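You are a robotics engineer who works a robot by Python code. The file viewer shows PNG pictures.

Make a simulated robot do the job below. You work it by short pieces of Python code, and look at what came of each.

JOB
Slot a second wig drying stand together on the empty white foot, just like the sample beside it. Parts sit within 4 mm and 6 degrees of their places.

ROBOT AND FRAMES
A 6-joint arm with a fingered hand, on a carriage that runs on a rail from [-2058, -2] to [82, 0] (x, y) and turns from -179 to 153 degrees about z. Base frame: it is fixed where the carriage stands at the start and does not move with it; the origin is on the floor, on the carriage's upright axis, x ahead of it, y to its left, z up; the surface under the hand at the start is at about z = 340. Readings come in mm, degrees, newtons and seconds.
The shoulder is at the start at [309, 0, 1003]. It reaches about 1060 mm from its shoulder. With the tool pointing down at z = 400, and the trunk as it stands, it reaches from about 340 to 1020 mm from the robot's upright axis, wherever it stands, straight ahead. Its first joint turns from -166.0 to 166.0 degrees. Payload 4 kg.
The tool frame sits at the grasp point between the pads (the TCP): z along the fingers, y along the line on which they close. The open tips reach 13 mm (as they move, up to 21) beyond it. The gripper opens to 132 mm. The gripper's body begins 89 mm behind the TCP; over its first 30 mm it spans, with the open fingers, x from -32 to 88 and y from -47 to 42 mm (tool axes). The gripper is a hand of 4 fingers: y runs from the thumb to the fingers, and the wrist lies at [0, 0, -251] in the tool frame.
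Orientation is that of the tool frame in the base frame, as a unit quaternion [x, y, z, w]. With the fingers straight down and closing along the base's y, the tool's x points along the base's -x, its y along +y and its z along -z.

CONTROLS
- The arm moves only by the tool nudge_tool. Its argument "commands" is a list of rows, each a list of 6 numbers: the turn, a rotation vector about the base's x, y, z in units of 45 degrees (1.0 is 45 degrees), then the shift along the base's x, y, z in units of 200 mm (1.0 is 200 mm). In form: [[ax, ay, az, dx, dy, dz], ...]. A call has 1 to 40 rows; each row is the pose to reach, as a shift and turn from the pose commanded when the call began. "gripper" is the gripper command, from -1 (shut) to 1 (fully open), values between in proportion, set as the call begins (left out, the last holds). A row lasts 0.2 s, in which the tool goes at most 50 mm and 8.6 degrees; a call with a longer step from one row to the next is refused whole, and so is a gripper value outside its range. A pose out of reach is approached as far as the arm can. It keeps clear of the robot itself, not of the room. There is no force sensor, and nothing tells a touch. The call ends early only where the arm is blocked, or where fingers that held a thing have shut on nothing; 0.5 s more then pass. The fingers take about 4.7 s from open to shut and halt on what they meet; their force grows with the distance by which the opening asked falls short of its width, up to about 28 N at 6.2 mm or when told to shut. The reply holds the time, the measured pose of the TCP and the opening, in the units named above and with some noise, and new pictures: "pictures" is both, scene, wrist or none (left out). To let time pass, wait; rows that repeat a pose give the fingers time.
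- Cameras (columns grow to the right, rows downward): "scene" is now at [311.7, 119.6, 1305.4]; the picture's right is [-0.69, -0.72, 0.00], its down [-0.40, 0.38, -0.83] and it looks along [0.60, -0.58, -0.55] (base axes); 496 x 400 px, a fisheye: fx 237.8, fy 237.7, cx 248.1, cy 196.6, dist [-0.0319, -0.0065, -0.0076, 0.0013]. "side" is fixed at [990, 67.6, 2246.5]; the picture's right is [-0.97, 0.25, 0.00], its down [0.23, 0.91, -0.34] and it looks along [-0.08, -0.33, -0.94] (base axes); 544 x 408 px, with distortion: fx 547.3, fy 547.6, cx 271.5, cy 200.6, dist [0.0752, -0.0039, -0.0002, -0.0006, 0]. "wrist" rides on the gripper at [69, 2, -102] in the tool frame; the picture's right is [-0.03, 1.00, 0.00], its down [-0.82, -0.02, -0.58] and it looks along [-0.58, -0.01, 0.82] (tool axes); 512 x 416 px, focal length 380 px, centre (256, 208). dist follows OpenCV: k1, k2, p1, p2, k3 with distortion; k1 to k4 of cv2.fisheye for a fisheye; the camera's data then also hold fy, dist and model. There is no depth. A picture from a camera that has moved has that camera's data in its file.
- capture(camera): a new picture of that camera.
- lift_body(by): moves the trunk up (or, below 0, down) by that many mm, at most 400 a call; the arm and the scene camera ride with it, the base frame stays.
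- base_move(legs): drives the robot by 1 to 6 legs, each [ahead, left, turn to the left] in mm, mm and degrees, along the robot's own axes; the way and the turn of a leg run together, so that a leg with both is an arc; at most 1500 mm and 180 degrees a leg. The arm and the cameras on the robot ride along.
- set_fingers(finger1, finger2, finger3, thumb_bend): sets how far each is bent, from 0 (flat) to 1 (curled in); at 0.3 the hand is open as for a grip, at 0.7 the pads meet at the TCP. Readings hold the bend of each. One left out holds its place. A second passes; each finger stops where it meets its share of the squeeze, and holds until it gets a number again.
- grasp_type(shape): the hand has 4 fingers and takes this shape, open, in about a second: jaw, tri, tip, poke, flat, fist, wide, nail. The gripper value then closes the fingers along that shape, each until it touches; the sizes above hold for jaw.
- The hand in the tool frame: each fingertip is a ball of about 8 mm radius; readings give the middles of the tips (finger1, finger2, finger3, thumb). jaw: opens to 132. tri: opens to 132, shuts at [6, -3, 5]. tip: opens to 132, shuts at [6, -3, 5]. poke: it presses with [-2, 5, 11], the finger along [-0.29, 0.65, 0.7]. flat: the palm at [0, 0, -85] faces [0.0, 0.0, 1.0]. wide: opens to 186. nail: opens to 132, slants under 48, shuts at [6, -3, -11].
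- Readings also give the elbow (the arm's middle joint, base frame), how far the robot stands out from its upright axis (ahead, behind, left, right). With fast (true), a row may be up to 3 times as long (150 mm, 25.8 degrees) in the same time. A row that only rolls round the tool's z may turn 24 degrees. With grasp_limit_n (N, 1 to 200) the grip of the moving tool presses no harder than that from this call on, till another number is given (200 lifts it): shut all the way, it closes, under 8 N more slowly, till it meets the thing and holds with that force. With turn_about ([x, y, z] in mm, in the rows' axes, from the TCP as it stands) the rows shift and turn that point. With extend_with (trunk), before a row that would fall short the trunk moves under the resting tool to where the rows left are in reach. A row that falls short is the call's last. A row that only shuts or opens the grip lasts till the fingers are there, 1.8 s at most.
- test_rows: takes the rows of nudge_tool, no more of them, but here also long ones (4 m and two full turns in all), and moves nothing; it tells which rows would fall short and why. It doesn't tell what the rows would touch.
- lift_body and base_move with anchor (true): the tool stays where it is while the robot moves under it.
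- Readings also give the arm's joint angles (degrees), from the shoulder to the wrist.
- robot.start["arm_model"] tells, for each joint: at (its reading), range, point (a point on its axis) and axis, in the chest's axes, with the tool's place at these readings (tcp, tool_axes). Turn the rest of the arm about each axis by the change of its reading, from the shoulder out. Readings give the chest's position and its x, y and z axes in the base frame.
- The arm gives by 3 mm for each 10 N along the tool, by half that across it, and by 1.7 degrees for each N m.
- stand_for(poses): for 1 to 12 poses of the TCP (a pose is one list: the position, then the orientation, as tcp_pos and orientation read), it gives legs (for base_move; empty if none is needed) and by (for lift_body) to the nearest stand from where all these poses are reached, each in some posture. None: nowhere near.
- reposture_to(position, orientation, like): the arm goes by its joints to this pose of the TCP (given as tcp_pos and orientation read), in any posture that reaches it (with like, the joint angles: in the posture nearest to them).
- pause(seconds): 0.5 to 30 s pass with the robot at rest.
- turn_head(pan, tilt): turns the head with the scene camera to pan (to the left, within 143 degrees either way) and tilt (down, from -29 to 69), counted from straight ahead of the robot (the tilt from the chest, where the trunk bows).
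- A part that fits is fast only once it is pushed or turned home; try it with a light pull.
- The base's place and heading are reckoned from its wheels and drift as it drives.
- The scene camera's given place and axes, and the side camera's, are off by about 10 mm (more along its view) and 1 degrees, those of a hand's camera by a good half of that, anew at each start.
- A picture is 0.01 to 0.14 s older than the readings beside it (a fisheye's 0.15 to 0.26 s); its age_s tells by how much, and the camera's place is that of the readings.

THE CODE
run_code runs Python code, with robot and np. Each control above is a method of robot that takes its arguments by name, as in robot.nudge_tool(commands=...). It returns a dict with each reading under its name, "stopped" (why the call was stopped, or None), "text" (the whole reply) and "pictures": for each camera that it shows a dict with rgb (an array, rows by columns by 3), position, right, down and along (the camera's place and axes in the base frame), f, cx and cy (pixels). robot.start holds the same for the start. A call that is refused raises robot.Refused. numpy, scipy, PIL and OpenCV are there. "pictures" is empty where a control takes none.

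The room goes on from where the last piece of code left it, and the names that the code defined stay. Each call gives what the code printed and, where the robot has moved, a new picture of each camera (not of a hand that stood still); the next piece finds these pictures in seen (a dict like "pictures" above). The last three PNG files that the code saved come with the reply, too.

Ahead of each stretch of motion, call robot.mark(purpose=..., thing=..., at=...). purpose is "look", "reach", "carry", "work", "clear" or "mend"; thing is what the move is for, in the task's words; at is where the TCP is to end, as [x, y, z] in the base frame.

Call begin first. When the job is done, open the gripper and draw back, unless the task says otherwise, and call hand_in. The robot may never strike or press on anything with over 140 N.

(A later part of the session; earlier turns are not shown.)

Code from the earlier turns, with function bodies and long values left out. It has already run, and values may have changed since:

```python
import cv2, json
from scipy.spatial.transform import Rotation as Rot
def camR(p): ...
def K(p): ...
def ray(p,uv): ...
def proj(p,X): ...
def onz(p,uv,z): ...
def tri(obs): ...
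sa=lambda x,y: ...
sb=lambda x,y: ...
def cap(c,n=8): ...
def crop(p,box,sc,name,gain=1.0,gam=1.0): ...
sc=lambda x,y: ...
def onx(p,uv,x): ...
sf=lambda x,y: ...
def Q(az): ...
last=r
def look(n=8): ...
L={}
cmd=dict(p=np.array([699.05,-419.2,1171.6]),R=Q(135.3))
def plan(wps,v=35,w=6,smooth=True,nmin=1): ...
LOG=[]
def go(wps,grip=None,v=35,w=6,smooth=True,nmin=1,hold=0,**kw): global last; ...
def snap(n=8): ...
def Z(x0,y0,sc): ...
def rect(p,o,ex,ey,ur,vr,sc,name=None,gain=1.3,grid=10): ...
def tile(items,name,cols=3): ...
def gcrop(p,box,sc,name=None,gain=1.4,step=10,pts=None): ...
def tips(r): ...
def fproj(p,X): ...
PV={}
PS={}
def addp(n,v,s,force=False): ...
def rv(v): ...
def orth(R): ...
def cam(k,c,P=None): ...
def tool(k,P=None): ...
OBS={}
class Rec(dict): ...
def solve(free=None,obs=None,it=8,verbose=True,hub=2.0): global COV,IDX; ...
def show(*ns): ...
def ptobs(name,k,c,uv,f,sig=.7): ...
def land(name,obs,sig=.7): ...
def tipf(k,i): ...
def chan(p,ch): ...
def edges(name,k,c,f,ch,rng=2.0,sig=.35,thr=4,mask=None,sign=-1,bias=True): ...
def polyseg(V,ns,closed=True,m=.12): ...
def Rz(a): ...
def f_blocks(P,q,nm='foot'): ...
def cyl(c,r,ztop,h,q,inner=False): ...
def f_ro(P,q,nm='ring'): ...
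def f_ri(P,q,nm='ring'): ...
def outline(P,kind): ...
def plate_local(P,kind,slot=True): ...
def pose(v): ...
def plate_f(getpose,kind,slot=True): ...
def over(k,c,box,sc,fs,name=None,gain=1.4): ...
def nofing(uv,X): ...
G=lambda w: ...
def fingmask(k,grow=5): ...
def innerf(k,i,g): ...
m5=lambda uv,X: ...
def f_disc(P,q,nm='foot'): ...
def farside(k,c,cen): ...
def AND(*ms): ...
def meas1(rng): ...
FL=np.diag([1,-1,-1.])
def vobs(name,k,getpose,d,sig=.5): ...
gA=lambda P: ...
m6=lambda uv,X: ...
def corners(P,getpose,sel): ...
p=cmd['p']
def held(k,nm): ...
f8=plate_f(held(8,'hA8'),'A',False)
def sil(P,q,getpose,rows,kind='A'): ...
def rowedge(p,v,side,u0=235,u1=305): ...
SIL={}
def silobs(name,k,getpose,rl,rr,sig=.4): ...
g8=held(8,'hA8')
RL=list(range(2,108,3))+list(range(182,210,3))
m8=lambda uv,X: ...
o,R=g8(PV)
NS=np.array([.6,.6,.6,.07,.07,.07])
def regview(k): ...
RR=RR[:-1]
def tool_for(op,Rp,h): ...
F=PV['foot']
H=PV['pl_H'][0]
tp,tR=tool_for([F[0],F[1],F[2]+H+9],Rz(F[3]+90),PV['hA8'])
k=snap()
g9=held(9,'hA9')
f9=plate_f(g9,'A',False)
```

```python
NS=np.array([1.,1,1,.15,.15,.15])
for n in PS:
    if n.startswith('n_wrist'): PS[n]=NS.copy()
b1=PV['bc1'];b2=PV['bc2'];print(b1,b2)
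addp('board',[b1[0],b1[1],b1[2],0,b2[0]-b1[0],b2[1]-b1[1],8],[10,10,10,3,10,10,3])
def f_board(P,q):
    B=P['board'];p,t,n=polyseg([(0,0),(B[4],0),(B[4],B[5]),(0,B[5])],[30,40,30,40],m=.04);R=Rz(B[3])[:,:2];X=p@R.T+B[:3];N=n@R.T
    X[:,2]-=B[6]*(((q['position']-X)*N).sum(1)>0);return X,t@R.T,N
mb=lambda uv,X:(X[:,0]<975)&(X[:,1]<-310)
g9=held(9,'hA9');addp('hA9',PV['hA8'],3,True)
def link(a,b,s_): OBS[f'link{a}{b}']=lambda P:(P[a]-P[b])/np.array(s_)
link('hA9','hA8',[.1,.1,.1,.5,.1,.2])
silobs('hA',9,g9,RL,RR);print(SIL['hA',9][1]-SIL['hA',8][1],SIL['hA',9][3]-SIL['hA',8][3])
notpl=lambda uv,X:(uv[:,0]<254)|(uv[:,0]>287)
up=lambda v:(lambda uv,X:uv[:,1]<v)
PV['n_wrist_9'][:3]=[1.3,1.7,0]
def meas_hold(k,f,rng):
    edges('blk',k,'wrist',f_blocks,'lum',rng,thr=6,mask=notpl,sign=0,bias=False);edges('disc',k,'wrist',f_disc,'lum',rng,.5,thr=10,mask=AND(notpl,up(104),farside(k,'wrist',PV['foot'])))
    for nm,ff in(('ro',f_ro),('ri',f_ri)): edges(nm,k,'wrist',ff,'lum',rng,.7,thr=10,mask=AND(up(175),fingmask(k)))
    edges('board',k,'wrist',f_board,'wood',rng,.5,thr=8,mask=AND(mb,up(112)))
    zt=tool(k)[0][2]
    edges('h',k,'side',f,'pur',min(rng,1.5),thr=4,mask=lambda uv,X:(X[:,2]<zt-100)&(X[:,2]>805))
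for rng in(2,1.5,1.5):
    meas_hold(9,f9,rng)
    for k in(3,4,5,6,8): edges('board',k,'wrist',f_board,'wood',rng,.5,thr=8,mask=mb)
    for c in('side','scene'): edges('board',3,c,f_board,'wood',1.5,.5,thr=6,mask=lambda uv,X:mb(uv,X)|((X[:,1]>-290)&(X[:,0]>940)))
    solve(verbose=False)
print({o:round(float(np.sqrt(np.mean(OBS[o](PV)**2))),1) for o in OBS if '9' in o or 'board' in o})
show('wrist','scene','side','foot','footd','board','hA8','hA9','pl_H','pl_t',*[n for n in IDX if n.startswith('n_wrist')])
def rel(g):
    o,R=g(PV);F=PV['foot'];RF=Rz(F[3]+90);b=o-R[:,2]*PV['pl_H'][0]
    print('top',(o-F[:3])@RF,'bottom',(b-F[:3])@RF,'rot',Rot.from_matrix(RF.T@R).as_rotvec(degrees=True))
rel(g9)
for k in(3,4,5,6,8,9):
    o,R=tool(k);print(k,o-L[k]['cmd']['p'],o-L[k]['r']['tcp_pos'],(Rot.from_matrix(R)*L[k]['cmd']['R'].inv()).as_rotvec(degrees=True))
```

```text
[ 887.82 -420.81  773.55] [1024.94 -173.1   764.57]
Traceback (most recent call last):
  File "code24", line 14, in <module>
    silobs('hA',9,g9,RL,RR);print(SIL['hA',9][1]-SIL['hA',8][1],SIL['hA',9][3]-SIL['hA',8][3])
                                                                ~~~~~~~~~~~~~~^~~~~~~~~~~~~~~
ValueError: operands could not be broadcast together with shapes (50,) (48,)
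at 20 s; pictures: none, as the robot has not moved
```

```python
print(SIL['hA',9][1]-SIL['hA',8][1])
notpl=lambda uv,X:(uv[:,0]<254)|(uv[:,0]>287)
up=lambda v:(lambda uv,X:uv[:,1]<v)
PV['n_wrist_9'][:3]=[1.3,1.7,0]
def meas_hold(k,f,rng):
    edges('blk',k,'wrist',f_blocks,'lum',rng,thr=6,mask=notpl,sign=0,bias=False);edges('disc',k,'wrist',f_disc,'lum',rng,.5,thr=10,mask=AND(notpl,up(104),farside(k,'wrist',PV['foot'])))
    for nm,ff in(('ro',f_ro),('ri',f_ri)): edges(nm,k,'wrist',ff,'lum',rng,.7,thr=10,mask=AND(up(175),fingmask(k)))
    edges('board',k,'wrist',f_board,'wood',rng,.5,thr=8,mask=AND(mb,up(112)))
    zt=tool(k)[0][2]
    edges('h',k,'side',f,'pur',min(rng,1.5),thr=4,mask=lambda uv,X:(X[:,2]<zt-100)&(X[:,2]>805))
for rng in(2,1.5,1.5):
    meas_hold(9,f9,rng)
    for k in(3,4,5,6,8): edges('board',k,'wrist',f_board,'wood',rng,.5,thr=8,mask=mb)
    for c in('side','scene'): edges('board',3,c,f_board,'wood',1.5,.5,thr=6,mask=lambda uv,X:mb(uv,X)|((X[:,1]>-290)&(X[:,0]>940)))
    solve(verbose=False)
print({o:round(float(np.sqrt(np.mean(OBS[o](PV)**2))),1) for o in OBS if '9' in o or 'board' in o})
show('wrist','scene','side','foot','footd','board','hA8','hA9','pl_H','pl_t',*[n for n in IDX if n.startswith('n_wrist')])
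def rel(g,az=90):
    o,R=g(PV);F=PV['foot'];RF=Rz(F[3]+az);b=o-R[:,2]*PV['pl_H'][0]
    print('top',(o-F[:3])@RF,'bottom',(b-F[:3])@RF,'rot',Rot.from_matrix(RF.T@R).as_rotvec(degrees=True))
rel(g9)
for k in(3,4,5,6,8,9):
    o,R=tool(k);print(k,o-L[k]['cmd']['p'],o-L[k]['r']['tcp_pos'],(Rot.from_matrix(R)*L[k]['cmd']['R'].inv()).as_rotvec(degrees=True))
print(OBS['hAsil@wrist9'](PV))
```

```text
[0.97 0.86 0.85 0.86 0.47 0.86 0.87 0.85 0.42 0.43 0.74 7.4  0.86 0.41 0.45 0.84 1.12 1.19 1.23 1.31 1.67 2.34 2.43 2.45 1.99 1.93 1.86 1.63 1.09
 0.97 0.88 1.34 1.34 0.53 0.46 0.43 0.12 0.17 0.19 0.15 0.04 0.28 0.27 0.26 0.48 0.5 ]
{'linkhA9hA8': 0.4, 'hAsil@wrist9': 1.8, 'blk@wrist9': 0.9, 'disc@wrist9': 0.3, 'ro@wrist9': 0.3, 'ri@wrist9': 0.2, 'board@wrist9': 0.3, 'h@side9': 0.5, 'board@wrist3': 0.2, 'board@wrist4': 0.2, 'board@wrist5': 0.2, 'board@wrist6': 0.2, 'board@wrist8': 0.2, 'board@side3': 0.3, 'board@scene3': 0.6}
wrist [-2.78  1.24  4.38 -0.82  0.66  0.55] +- [0.29 0.55 1.07 0.09 0.11 0.14]
scene [ 6.72 -7.07 -2.88  0.6   0.    0.04] +- [1.96 1.97 2.12 0.14 0.15 0.11]
side [-1.31 -3.1   9.96 -0.03  0.7   0.51] +- [2.68 2.46 4.03 0.1  0.11 0.16]
foot [ 804.38 -465.71  801.08   52.37] +- [0.63 0.73 1.34 0.16]
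footd [ 29.62   2.36  74.31 -26.98   8.  ] +- [0.09 0.04 0.22 0.23 3.  ]
board [ 886.67 -422.31  770.37    0.19  139.74  249.43    3.48] +- [0.59 0.72 1.44 0.18 0.78 0.91 0.91]
hA8 [ 1.22  1.23 -4.71  0.96 -0.1   1.26] +- [0.52 0.16 0.96 0.08 0.12 0.16]
hA9 [ 1.21  1.27 -4.73  0.79 -0.05  1.14] +- [0.52 0.16 0.96 0.08 0.11 0.16]
pl_H [277.26] +- [1.11]
pl_t [4.   2.58] +- [0.11 0.07]
n_wrist_3 [-0.44 -0.41  0.01  0.08 -0.09  0.09] +- [0.71 0.68 0.55 0.07 0.09 0.07]
n_wrist_4 [ 0.1   0.45  0.27 -0.03  0.05  0.08] +- [0.53 0.49 0.47 0.07 0.08 0.07]
n_wrist_5 [ 0.03 -0.83 -0.19 -0.02  0.02 -0.08] +- [0.54 0.54 0.54 0.07 0.08 0.07]
n_wrist_6 [ 0.06  0.13 -0.65  0.    0.04  0.06] +- [0.54 0.53 0.52 0.07 0.07 0.07]
n_wrist_8 [-0.63 -0.37  0.62 -0.01  0.15 -0.05] +- [0.62 0.58 0.54 0.08 0.09 0.07]
n_wrist_9 [ 0.9   1.15 -0.07  0.11  0.   -0.09] +- [0.65 0.58 0.52 0.08 0.09 0.07]
top [ -0.58   0.78 287.08] bottom [0.34 0.36 9.83] rot [-0.09 -0.19 -0.03]
3 [ 0.42  1.09 -0.35] [-0.13  0.49 -0.75] [ 0.06 -0.13 -0.02]
4 [-1.05  0.12 -0.21] [ 0.65  2.12 -0.11] [-0.14  0.03 -0.07]
5 [-2.07  1.99  1.91] [-1.97  1.09 -0.89] [-0.17  0.24  0.16]
6 [-2.8   0.81  1.15] [-1.46  0.13 -0.23] [ 0.16 -0.1   0.01]
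8 [-1.7  -0.71 -1.7 ] [ 0.03 -0.99 -1.79] [ 0.17  0.35 -0.29]
9 [-0.58 -0.67 -0.13] [1.01 1.54 0.21] [-0.11  0.12 -0.25]
[  0.27   0.38   0.27   0.24   0.11   0.22   0.24   0.26   0.29   0.31  -0.4  -16.16  -0.09   1.03   0.95   0.44   0.1   -0.08  -0.21  -0.31  -0.32
  -1.91  -2.02  -2.17  -2.    -1.9   -1.73  -1.53  -0.69  -0.54  -0.18  -1.44  -1.52   0.54   0.97   1.26   1.83   1.64   1.48   1.41   1.26   0.59
   0.59   0.56   0.4    0.35   0.88   0.97   0.4    0.47   0.47   0.4    0.42   0.41   0.46   0.36  -0.52  -0.62  -0.4   -0.16  -0.04   0.03   0.09
   0.12   0.24   0.21   0.2    0.03  -0.23  -0.31  -0.32  -0.36  -0.29  -0.34  -0.26  -0.08  -0.08  -0.05  -0.25  -1.44  -0.69  -0.73   0.41   0.24
   0.03   0.93   0.91   0.76  -1.38  -1.39  -0.49  -0.51  -0.53   0.1   -0.27  -0.67]
at 20 s; pictures: none, as the robot has not moved
```

```python
f=L[9]['wrist']['f32']
for v in(8,20,45,55,80,95):
    print(v);print(f[v-2:v+3,255:268].mean(0).T.round(0))
for v in(8,20,45,55):
    print(v,f[v-2:v+3,225:235,1].mean(0).round(0),f[v-2:v+3,289:300,1].mean(0).round(0),f[v-2:v+3,276:285,1].mean(0).round(0))
```

```text
8
[[111. 112. 113. 115. 107.  95.  82.  77.  81.  96. 110. 110. 111.]
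 [110. 110. 111. 110.  98.  83.  67.  60.  64.  79.  91.  87.  84.]
 [108. 109. 114. 120. 118. 111. 102.  99. 102. 115. 128. 130. 133.]]
20
[[111. 111. 113. 120. 120. 100.  80.  77.  79.  91. 104. 105. 109.]
 [109. 110. 111. 115. 112.  87.  64.  58.  61.  74.  87.  84.  84.]
 [107. 109. 113. 125. 131. 116. 101.  99. 100. 108. 120. 122. 130.]]
45
[[113. 114. 116. 121. 120. 101.  83.  80.  79.  88. 108. 112. 108.]
 [112. 113. 114. 116. 111.  88.  67.  62.  62.  74.  94.  96.  87.]
 [110. 112. 116. 126. 129. 114.  97.  94.  93. 101. 119. 126. 127.]]
55
[[114. 116. 117. 119. 117. 110.  95.  89.  89.  93. 106. 111. 108.]
 [113. 115. 115. 114. 109.  97.  78.  69.  69.  75.  91.  96.  88.]
 [112. 113. 117. 122. 124. 122. 110. 105. 106. 108. 120. 126. 126.]]
80
[[115. 115. 115. 113. 104. 103. 103.  97.  92.  92.  99. 106. 102.]
 [116. 115. 115. 110.  98.  93.  90.  80.  73.  73.  81.  89.  84.]
 [112. 112. 113. 114. 110. 112. 116. 112. 109. 109. 115. 121. 119.]]
95
[[124. 124. 124. 125. 119. 101.  97. 102.  91.  83. 100. 120. 107.]
 [125. 124. 124. 124. 116.  94.  87.  90.  77.  68.  86. 108.  93.]
 [121. 120. 121. 124. 122. 110. 110. 117. 107.  99. 115. 134. 124.]]
8 [ 79.  75.  72.  72.  86. 105. 110. 108. 108. 109.] [137. 139. 140. 141. 143. 142. 129. 105.  96.  99. 103.] [ 87.  86.  87.  90. 102. 122. 129. 130. 132.]
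20 [ 76.  55.  38.  47.  86. 114. 115. 111. 112. 112.] [133. 134. 134. 134. 134. 121.  89.  68.  73.  91. 107.] [ 86.  86.  87.  86.  97. 119. 127. 129. 131.]
45 [ 83.  74.  65.  60.  63.  84. 105. 111. 112. 113.] [137. 138. 138. 140. 132.  95.  72.  74.  77.  81.  87.] [ 87.  86.  86.  87.  88. 101. 126. 135. 136.]
55 [100.  96.  92.  90.  87.  90. 104. 113. 114. 115.] [137. 137. 138. 133. 114. 100. 100. 104. 107. 111. 115.] [ 87.  86.  86.  87.  88. 101. 127. 137. 138.]
at 20 s; pictures: none, as the robot has not moved
```

```python
for k in(8,9):
    I=chan(L[k]['wrist'],'lum');print(k)
    for v in(8,20,33,45,55,68,74,80,86,92,104,186,198,208): print(v,I[v-1:v+2,254:266].mean(0).round(0))
def stretch(k,box,sx,sy,lo,hi):
    a=L[k]['wrist']['f32'][box[1]:box[3],box[0]:box[2]].astype(np.float32);a=cv2.resize(a,None,fx=sx,fy=sy,interpolation=cv2.INTER_CUBIC)
    return np.clip((a-lo)/(hi-lo)*255,0,255).astype(np.uint8)
tile([stretch(8,(250,0,290,215),14,5,40,170),stretch(9,(250,0,290,215),14,5,40,170)],'a.png',2)
```

```text
8
8 [79. 79. 76. 65. 59. 73. 81. 71. 64. 71. 89. 96.]
20 [81. 81. 80. 70. 61. 77. 82. 69. 61. 64. 79. 95.]
33 [83. 84. 81. 70. 63. 68. 62. 57. 57. 58. 74. 95.]
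45 [83. 85. 84. 76. 72. 83. 85. 78. 75. 76. 80. 88.]
55 [ 84.  85.  84.  80.  90. 104. 103.  87.  78.  78.  82.  92.]
68 [ 58.  58.  56.  59.  83. 110. 117. 107.  88.  80.  82.  90.]
74 [ 79.  79.  79.  77.  88. 110. 118. 112.  93.  80.  81.  86.]
80 [ 86.  86.  85.  84.  92. 109. 117. 115. 101.  85.  81.  85.]
86 [ 91.  91.  90.  90.  91. 100. 111. 115. 108.  89.  80.  85.]
92 [ 92.  92.  91.  91.  92. 100. 109. 114. 112.  95.  81.  85.]
104 [ 91.  91.  91.  91.  90.  94. 104. 113. 115. 105.  83.  81.]
186 [70. 70. 70. 70. 70. 69. 80. 94. 86. 82. 87. 85.]
198 [72. 72. 72. 72. 71. 70. 80. 94. 85. 80. 93. 96.]
208 [73. 73. 73. 72. 72. 71. 79. 91. 84. 72. 79. 87.]
9
8 [108. 110. 110. 112. 113. 103.  90.  75.  69.  73.  89. 101.]
20 [108. 109. 110. 112. 118. 116.  94.  73.  68.  71.  83.  96.]
33 [77. 79. 80. 82. 91. 95. 74. 57. 54. 53. 69. 93.]
45 [111. 112. 113. 115. 119. 116.  95.  75.  71.  71.  81. 101.]
55 [112. 114. 115. 116. 117. 113. 104.  87.  79.  79.  84.  98.]
68 [ 76.  75.  74.  76.  87. 102. 104.  95.  84.  80.  83. 101.]
74 [ 98. 100. 100.  99.  99. 100. 100.  97.  88.  83.  84.  94.]
80 [115. 116. 116. 116. 112. 101.  98.  97.  89.  83.  83.  91.]
86 [121. 121. 121. 121. 120. 112.  99.  95.  90.  81.  77.  84.]
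92 [123. 123. 123. 123. 123. 117. 102.  96.  97.  83.  75.  90.]
104 [55. 55. 57. 58. 58. 67. 85. 90. 91. 87. 78. 82.]
186 [80. 79. 79. 79. 79. 79. 78. 74. 72. 78. 85. 81.]
198 [79. 79. 80. 79. 79. 78. 80. 80. 73. 73. 82. 79.]
208 [80. 80. 80. 79. 79. 79. 86. 93. 77. 66. 79. 87.]
at 20 s; pictures: a.png
```

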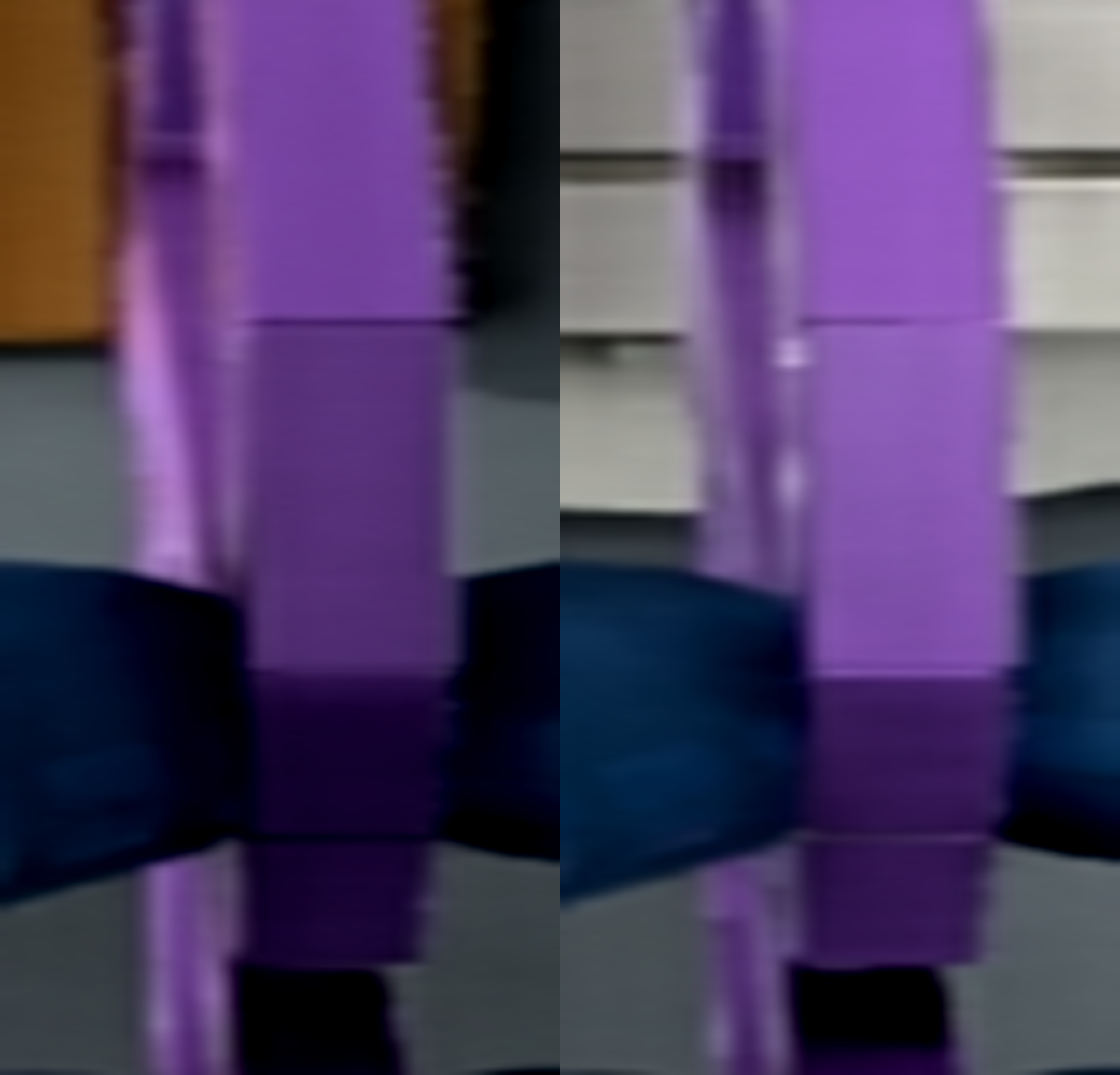

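```python
del OBS['hAsil@wrist9'];link('hA9','hA8',[.01]*6)
OBS['hAbot']=lambda P:(sil(P,cam(8,'wrist',P),g8,np.array([45,55,68,74,80.]))[0]-[258.1,258.1,258.1,258.3,258.4])/.1
solve(verbose=False);show('hA8','foot','n_wrist_9');rel(g9)
def servo(g,bz,az=90,du=0,dw=0,rot=True,gain=1.0):
    """command that puts the held plate upright with its bottom bz above the block tops"""
    o,R=g(PV);F=PV['foot'];RF=Rz(F[3]+az);H=PV['pl_H'][0];b=o-R[:,2]*H
    D=RF@R.T if rot else np.eye(3);bt=F[:3]+RF@[du,dw,bz]
    return bt+D@(cmd['p']-b),Rot.from_matrix(D)*cmd['R']
tp,tR=servo(g9,2.5);print(tp-cmd['p'])
go([(tp,tR)],v=3,nmin=3)
def fitA():
    k=snap();regview(k);g=held(k,'hA8');f=plate_f(g,'A',False);PV[f'n_wrist_{k}'][:]=PV[f'n_wrist_{k-1}']
    for rng in(2,1.5): meas_hold(k,f,rng);solve([f'n_wrist_{k}'],verbose=False)
    show(f'n_wrist_{k}');rel(g);print('tool-cmd',tool(k)[0]-cmd['p'])
    tile([over(k,'wrist',(200,0,340,130),4,[f_blocks,f_disc]),crop(L[k]['wrist'],(200,0,340,130),4,None,1.3),crop(L[k]['scene'],(245,225,305,280),9,None,1.5),crop(L[k]['side'],(265,160,330,220),8.6,None,1.5)],'a.png',2)
    return k,g
k,g=fitA()
```

```text
hA8 [ 1.05  1.37 -4.45  1.04 -0.06  1.32] +- [0.51 0.16 0.96 0.08 0.11 0.16]
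foot [ 804.4  -465.75  800.8    52.36] +- [0.63 0.73 1.34 0.16]
n_wrist_9 [ 0.92  1.19 -0.3   0.09  0.01 -0.1 ] +- [0.65 0.57 0.52 0.08 0.09 0.07]
top [ -0.68   0.62 286.86] bottom [0.12 1.51 8.57] rot [ 0.18 -0.17 -0.21]
[-0.14  0.91 -6.07]
rows 3 stopped None tcp [805.3, -468.8, 1076.0] err [ 0.26 -2.02 -1.48] [0.12 0.09 0.07] w 0.2 chest [275.8, -194.8, 1100.7] t 21.2
view 10
n_wrist_10 [-0.16  1.49 -0.67  0.05  0.12 -0.07] +- [0.24 0.2  0.19 0.04 0.05 0.02]
top [ -0.21  -1.39 280.88] bottom [ 0.61 -2.55  2.59] rot [-0.24 -0.17  0.27]
tool-cmd [ 0.47  0.37 -0.28]
at 21 s; pictures: scene, wrist, side, a.png
```

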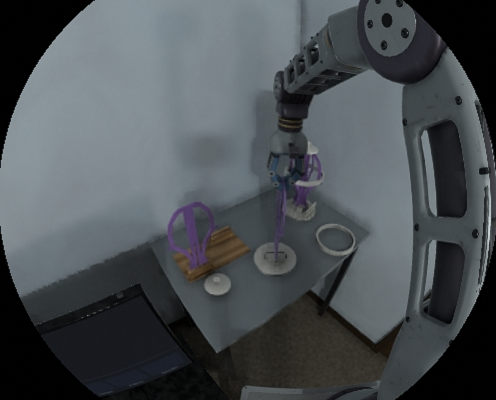

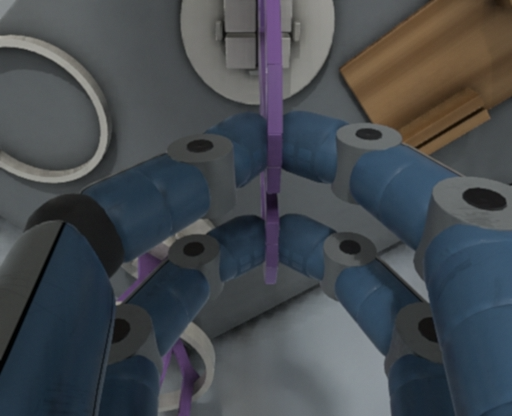

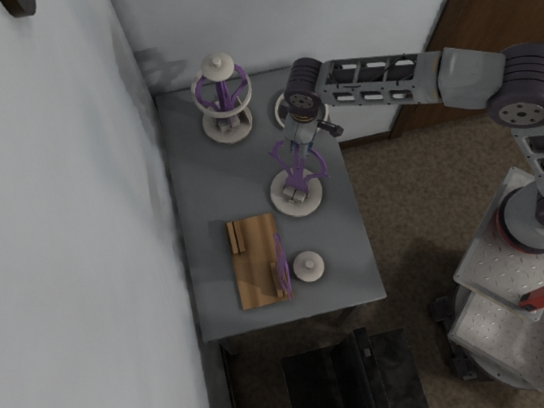

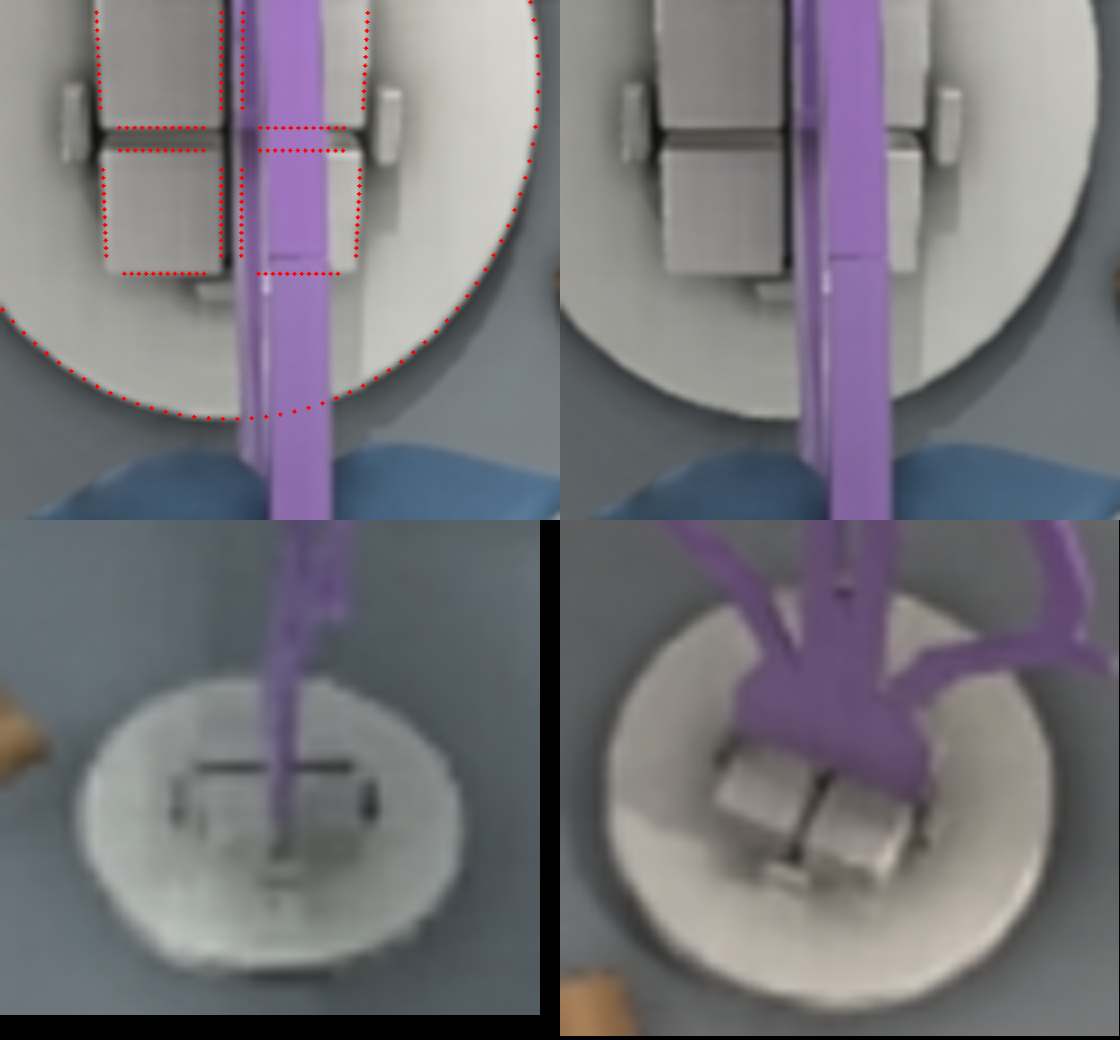

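```python
tp,tR=servo(g,1.6,dw=-.5,du=.2,rot=False);print(tp-cmd['p'])
go([(tp,tR)],v=1,nmin=3,smooth=False)
k,g=fitA();print(last['joint angles'],LOG[-2][2]['joint angles'],LOG[-3][2]['joint angles'])
```

```text
[-0.92 -1.88 -0.99]
rows 3 stopped None tcp [803.9, -469.3, 1075.3] err [-0.22 -0.64 -1.19] [0.23 0.05 0.07] w 0.2 chest [275.8, -194.7, 1100.7] t 22.0
view 11
n_wrist_11 [ 0.58  2.07  0.83 -0.01  0.03 -0.05] +- [0.24 0.19 0.19 0.04 0.05 0.02]
top [  0.22  -0.08 279.43] bottom [ 1.14 -1.36  1.14] rot [-0.26 -0.19  0.26]
tool-cmd [ 0.25  1.47 -0.74]
[-16.8, 28.8, 0.0, 86.9, 1.5, 64.2, -82.6] [-16.9, 28.8, 0.0, 86.7, 1.5, 64.4, -82.5] [-16.9, 28.6, 0.0, 86.0, 1.0, 65.4, -81.7]
at 22 s; pictures: scene, wrist, side, a.png
```

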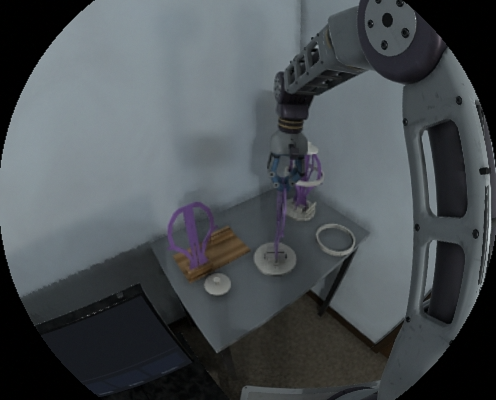

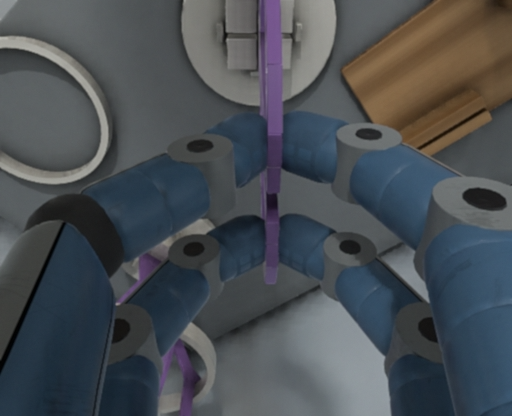

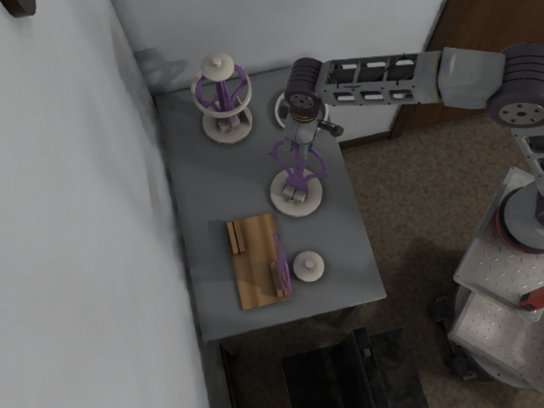

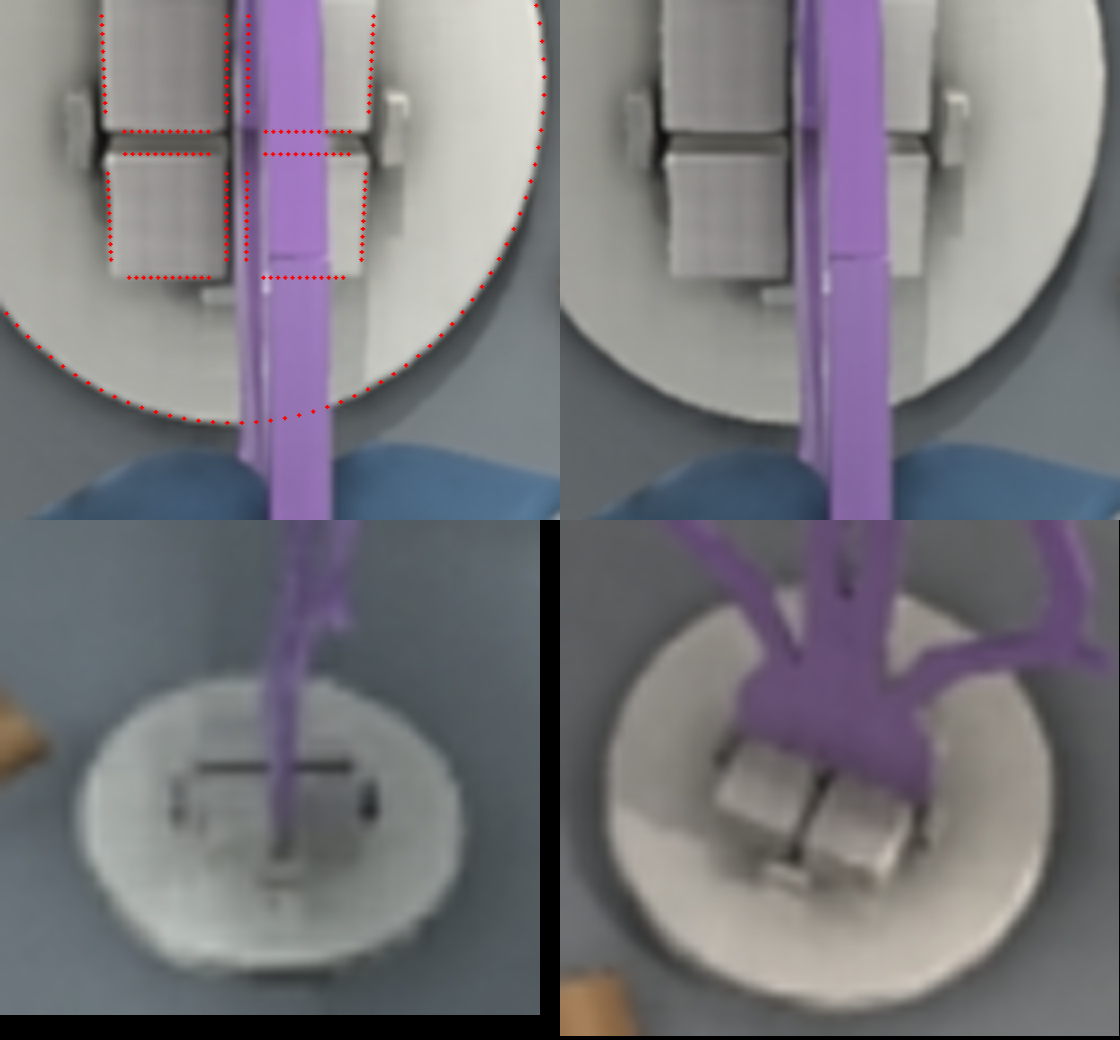

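```python
tp,tR=servo(g,1.0,dw=-.15,du=.6,rot=False);print(tp-cmd['p'])
go([(tp,tR)],v=1,nmin=2,smooth=False)
k,g=fitA()
for kk in(10,11,12):
    I=chan(L[kk]['wrist'],'lum');print(kk)
    for v in(8,20,45,60): print(v,I[v-2:v+3,252:266].mean(0).round(0))
```

```text
[-0.31 -1.28 -0.14]
rows 2 stopped None tcp [802.9, -469.6, 1075.4] err [-0.91  0.34 -0.95] [0.23 0.05 0.07] w 0.2 chest [275.8, -194.8, 1100.7] t 22.7
view 12
n_wrist_12 [ 1.92  0.92 -0.28  0.06 -0.01 -0.1 ] +- [0.24 0.2  0.19 0.04 0.05 0.02]
top [  0.26   2.13 278.94] bottom [1.15 0.8  0.65] rot [-0.27 -0.18  0.28]
tool-cmd [-0.82  1.03 -1.09]
10
8 [91. 90. 85. 66. 35. 40. 73. 83. 76. 68. 66. 70. 84. 96.]
20 [91. 91. 84. 62. 32. 40. 77. 93. 79. 66. 64. 66. 77. 89.]
45 [95. 94. 88. 67. 33. 34. 72. 91. 81. 70. 69. 69. 78. 97.]
60 [ 97.  97.  91.  71.  38.  37.  75. 102. 102.  87.  79.  78.  84.  99.]
11
8 [85. 83. 80. 76. 64. 48. 64. 79. 80. 72. 67. 70. 82. 95.]
20 [ 85.  82.  81.  74.  51.  44.  81. 103.  87.  69.  67.  69.  80.  92.]
45 [89. 86. 84. 76. 51. 32. 65. 93. 84. 70. 69. 69. 79. 99.]
60 [ 94.  92.  90.  85.  69.  46.  70. 105. 107.  88.  77.  75.  81.  98.]
12
8 [ 90.  88.  87.  86.  86.  87.  89.  85.  79.  72.  70.  74.  87. 100.]
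20 [91. 90. 90. 89. 88. 88. 95. 99. 82. 69. 67. 69. 81. 93.]
45 [ 95.  94.  93.  93.  93.  93.  96.  97.  84.  75.  74.  74.  83. 103.]
60 [ 99.  98.  97.  97.  97.  96.  99. 108. 106.  90.  81.  80.  86. 102.]
at 23 s; pictures: scene, wrist, side, a.png
```

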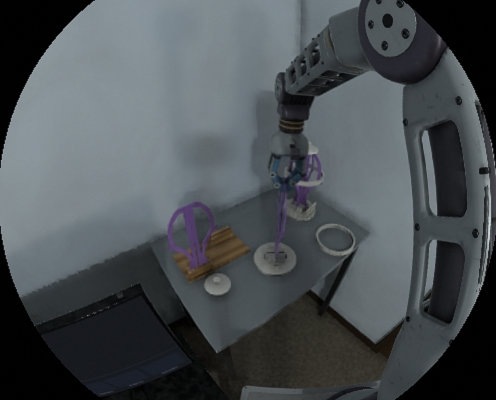

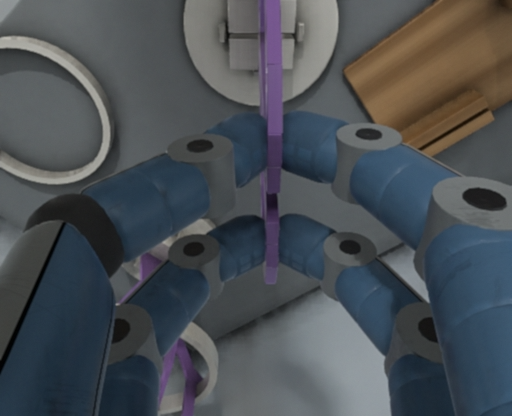

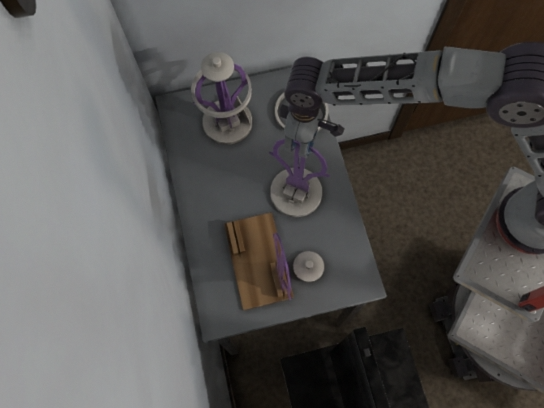

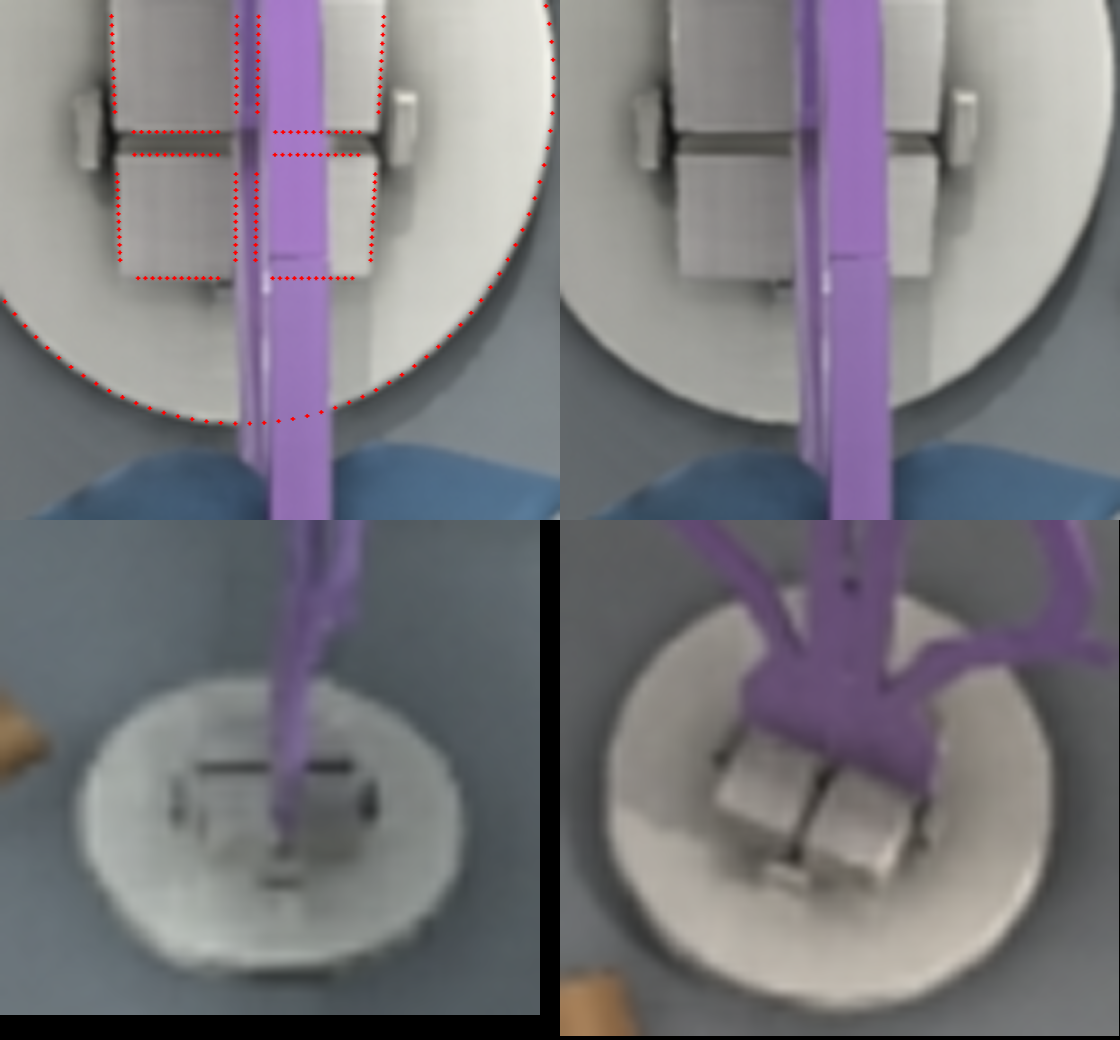

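```python
tp1,_=servo(g,.6,dw=0.05,du=.5,rot=False);tp,tR=servo(g,-3.5,dw=0.0,du=.3,rot=False)
def rowsgo(pts,R=None,grip=None,**kw):
    global last
    R=cmd['R'] if R is None else R;n=len(pts);rvv=(R*cmd['R'].inv()).as_rotvec(degrees=True)/45
    rows=[[*(rvv*(i+1)/n),*((np.array(p)-cmd['p'])/200)] for i,p in enumerate(pts)]
    if grip is not None: kw['gripper']=float(grip)
    r=robot.nudge_tool(commands=[[float(x) for x in r_] for r_ in rows],**kw);last=r;cmd['p']=np.array(pts[-1],float);cmd['R']=R;LOG.append((cmd['p'],R,r))
    print('stopped',r['stopped'],'tcp',r['tcp_pos'],'err',r['tcp_pos']-cmd['p'],'w',r['gripper_width'],'t',r['clock'],r['fingertips'])
    if r['stopped']: print(r['text'])
rowsgo([tp1,(tp1+tp)/2,tp])
k,g=fitA()
def marks(k):
    I=chan(L[k]['wrist'],'lum')[:,270:277].mean(1);gr=abs(np.gradient(I));out=[]
    for v0 in(133.8,192.6,283):
        j=int(v0)-5+gr[int(v0)-5:int(v0)+7].argmax();a,b,c=gr[j-1:j+2];out.append(j+(a-c)/(2*(a-2*b+c)))
    return np.array(out)
print(marks(9),marks(12),marks(k))
```

```text
stopped None tcp [805.7, -471.1, 1070.3] err [ 0.72 -1.27 -1.9 ] w 0.2 t 23.8 [[18.1, 7.5, 5.8], [-17.7, 6.6, 4.7], [-17.2, -6.8, 4.1], [17.8, -4.6, 5.1]]
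view 13
n_wrist_13 [ 0.27  0.56  0.88 -0.02  0.05 -0.03] +- [0.25 0.2  0.19 0.04 0.05 0.02]
top [ -0.97   0.74 275.05] bottom [-0.28 -0.82 -3.24] rot [-0.32 -0.14  0.28]
tool-cmd [-0.16  1.27 -0.83]
[135.09 193.19 283.85] [135.1  193.22 283.86] [132.6  193.51 283.3 ]
at 24 s; pictures: scene, wrist, side, a.png
```

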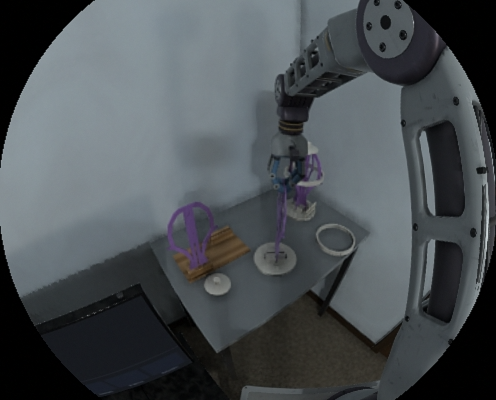

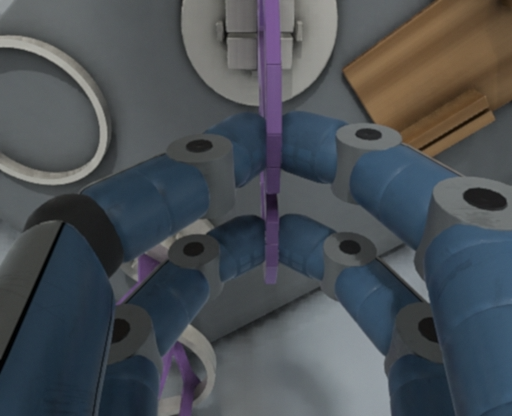

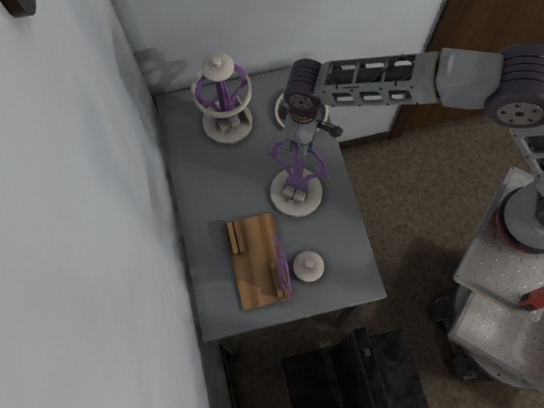

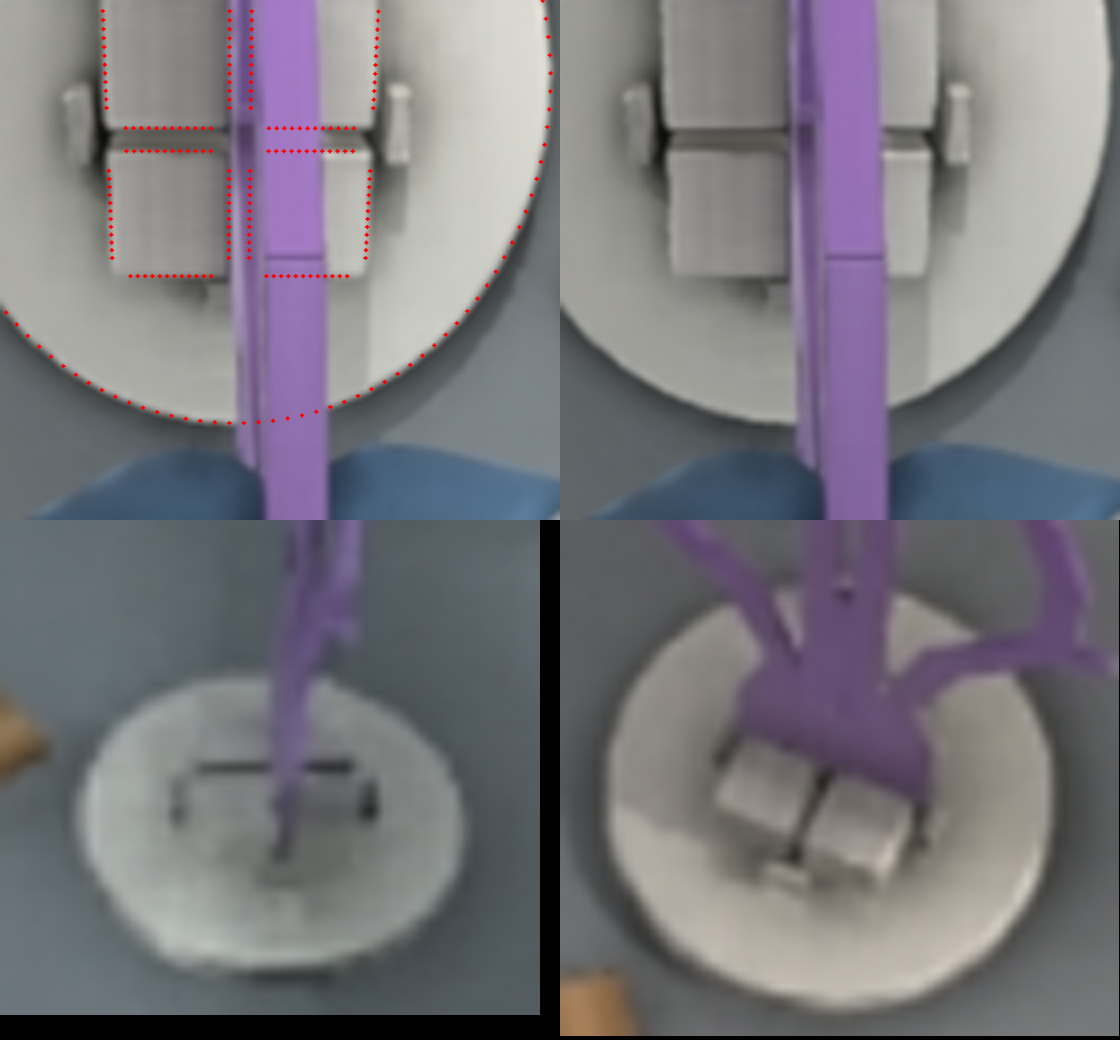

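```python
addp('stop',[35,39.5,9,-15],[2,2,2,5])
def f_stop(P,q,nm='foot'):
    F=P[nm];a,b,w,z=P['stop'];p,t,n=polyseg([(a,-w),(b,-w),(b,w),(a,w)],[2,8,2,8]);o=[[],[],[]]
    for j in range(4):
        R=Rz(F[3]+90*j)[:,:2];o[0].append(p@R.T+F[:3]+[0,0,z]);o[1].append(t@R.T);o[2].append(n@R.T)
    return [np.vstack(x) for x in o]
for rng in(2,1.2):
    for kk in(5,6,8,10,12): edges('stop',kk,'wrist',f_stop,'lum',rng,.5,thr=8,mask=(notpl if kk>8 else (lambda uv,X:X[:,1]>PV['foot'][1]+22)))
    solve(['stop'],verbose=False)
show('stop')
def f_slots(P,q):
    X,T,N=f_blocks(P,q);return X,T,N
for c in('side',): print(edges('blk',3,c,f_blocks,'lum',.8,.4,thr=8))
solve(verbose=False);show('foot','side','hA8','pl_out','pl_H');rel(g)
addp('A13',[*g(PV)[0],0,0,PV['foot'][3]+90],[2,2,.3,.3,1,1]);fq=plate_f(lambda P:pose(P['A13']),'A',False)
for _ in range(2): edges('A13',13,'side',fq,'pur',1.5,thr=4,mask=lambda uv,X:(X[:,2]<1000)&(X[:,2]>805));solve(['A13'],verbose=False)
rel(lambda P:pose(P['A13']))
tile([over(6,'wrist',(30,90,130,180),6,[f_stop]),over(12,'wrist',(210,0,310,90),6,[f_stop])],'a.png',2)
```

```text
stop [ 34.58  39.6    7.83 -13.83] +- [0.08 0.07 0.09 0.15]
62
foot [ 804.38 -466.75  800.43   52.4 ] +- [0.52 0.54 1.19 0.15]
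side [ 1.48 -1.51 10.68 -0.13  0.81  0.45] +- [2.24 1.89 3.77 0.08 0.09 0.14]
hA8 [ 0.78  1.34 -4.22  1.03 -0.03  1.26] +- [0.47 0.16 0.94 0.06 0.08 0.15]
pl_out [  23.81   39.85   -7.9    61.19  -36.19   71.74  -74.4  -113.85   83.32 -119.77   65.32 -129.51   39.83 -163.46   23.99 -208.28   33.73 -242.08] +- [0.13 0.17 0.14 0.28 0.43 0.2  0.59 0.4  0.28 0.6  0.66 0.83 0.42 0.87 0.19 0.8  0.22 1.14]
pl_H [278.09] +- [1.04]
top [ -0.7    0.81 275.17] bottom [ 0.02 -0.87 -2.92] rot [-0.35 -0.15  0.33]
top [ -0.83   0.49 275.16] bottom [ 0.78 -0.38 -2.93] rot [-0.18 -0.33  0.72]
at 24 s; pictures: a.png
```

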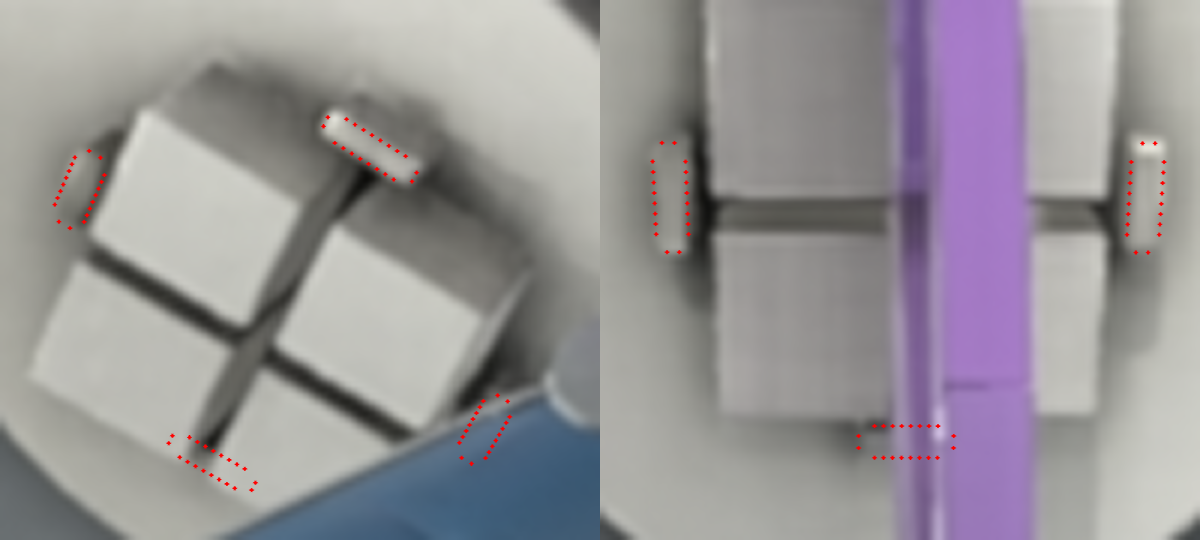

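```python
RF=Rz(PV['foot'][3]+90)
robot.mark(purpose='work',thing='push the top-slot plate home in the foot',at=[805,-470,1048])
go([(cmd['p']+RF@[-.5,0,-16],None)],v=4,smooth=False)
k,g=fitA();print(marks(13),marks(k),last['fingertips'])
```

```text
rows 5 stopped None tcp [805.6, -469.9, 1059.3] err [0.23 0.23 3.1 ] [ 0.09 -0.02 -0.04] w 0.2 chest [275.5, -194.6, 1100.9] t 25.0
view 14
n_wrist_14 [ 0.08  0.61  0.86 -0.   -0.15 -0.  ] +- [0.25 0.2  0.19 0.04 0.05 0.02]
top [ -1.6    0.69 264.15] bottom [ -1.42  -1.09 -13.93] rot [-0.37 -0.04  0.33]
tool-cmd [-0.25  0.41  4.13]
[132.6  193.51 283.3 ] [136.09 193.81 283.61] [[17.4, 7.6, 4.3], [-17.7, 6.6, 4.7], [-17.2, -6.8, 4.1], [19.4, -5.3, 5.6]]
at 25 s; pictures: scene, wrist, side, a.png
```

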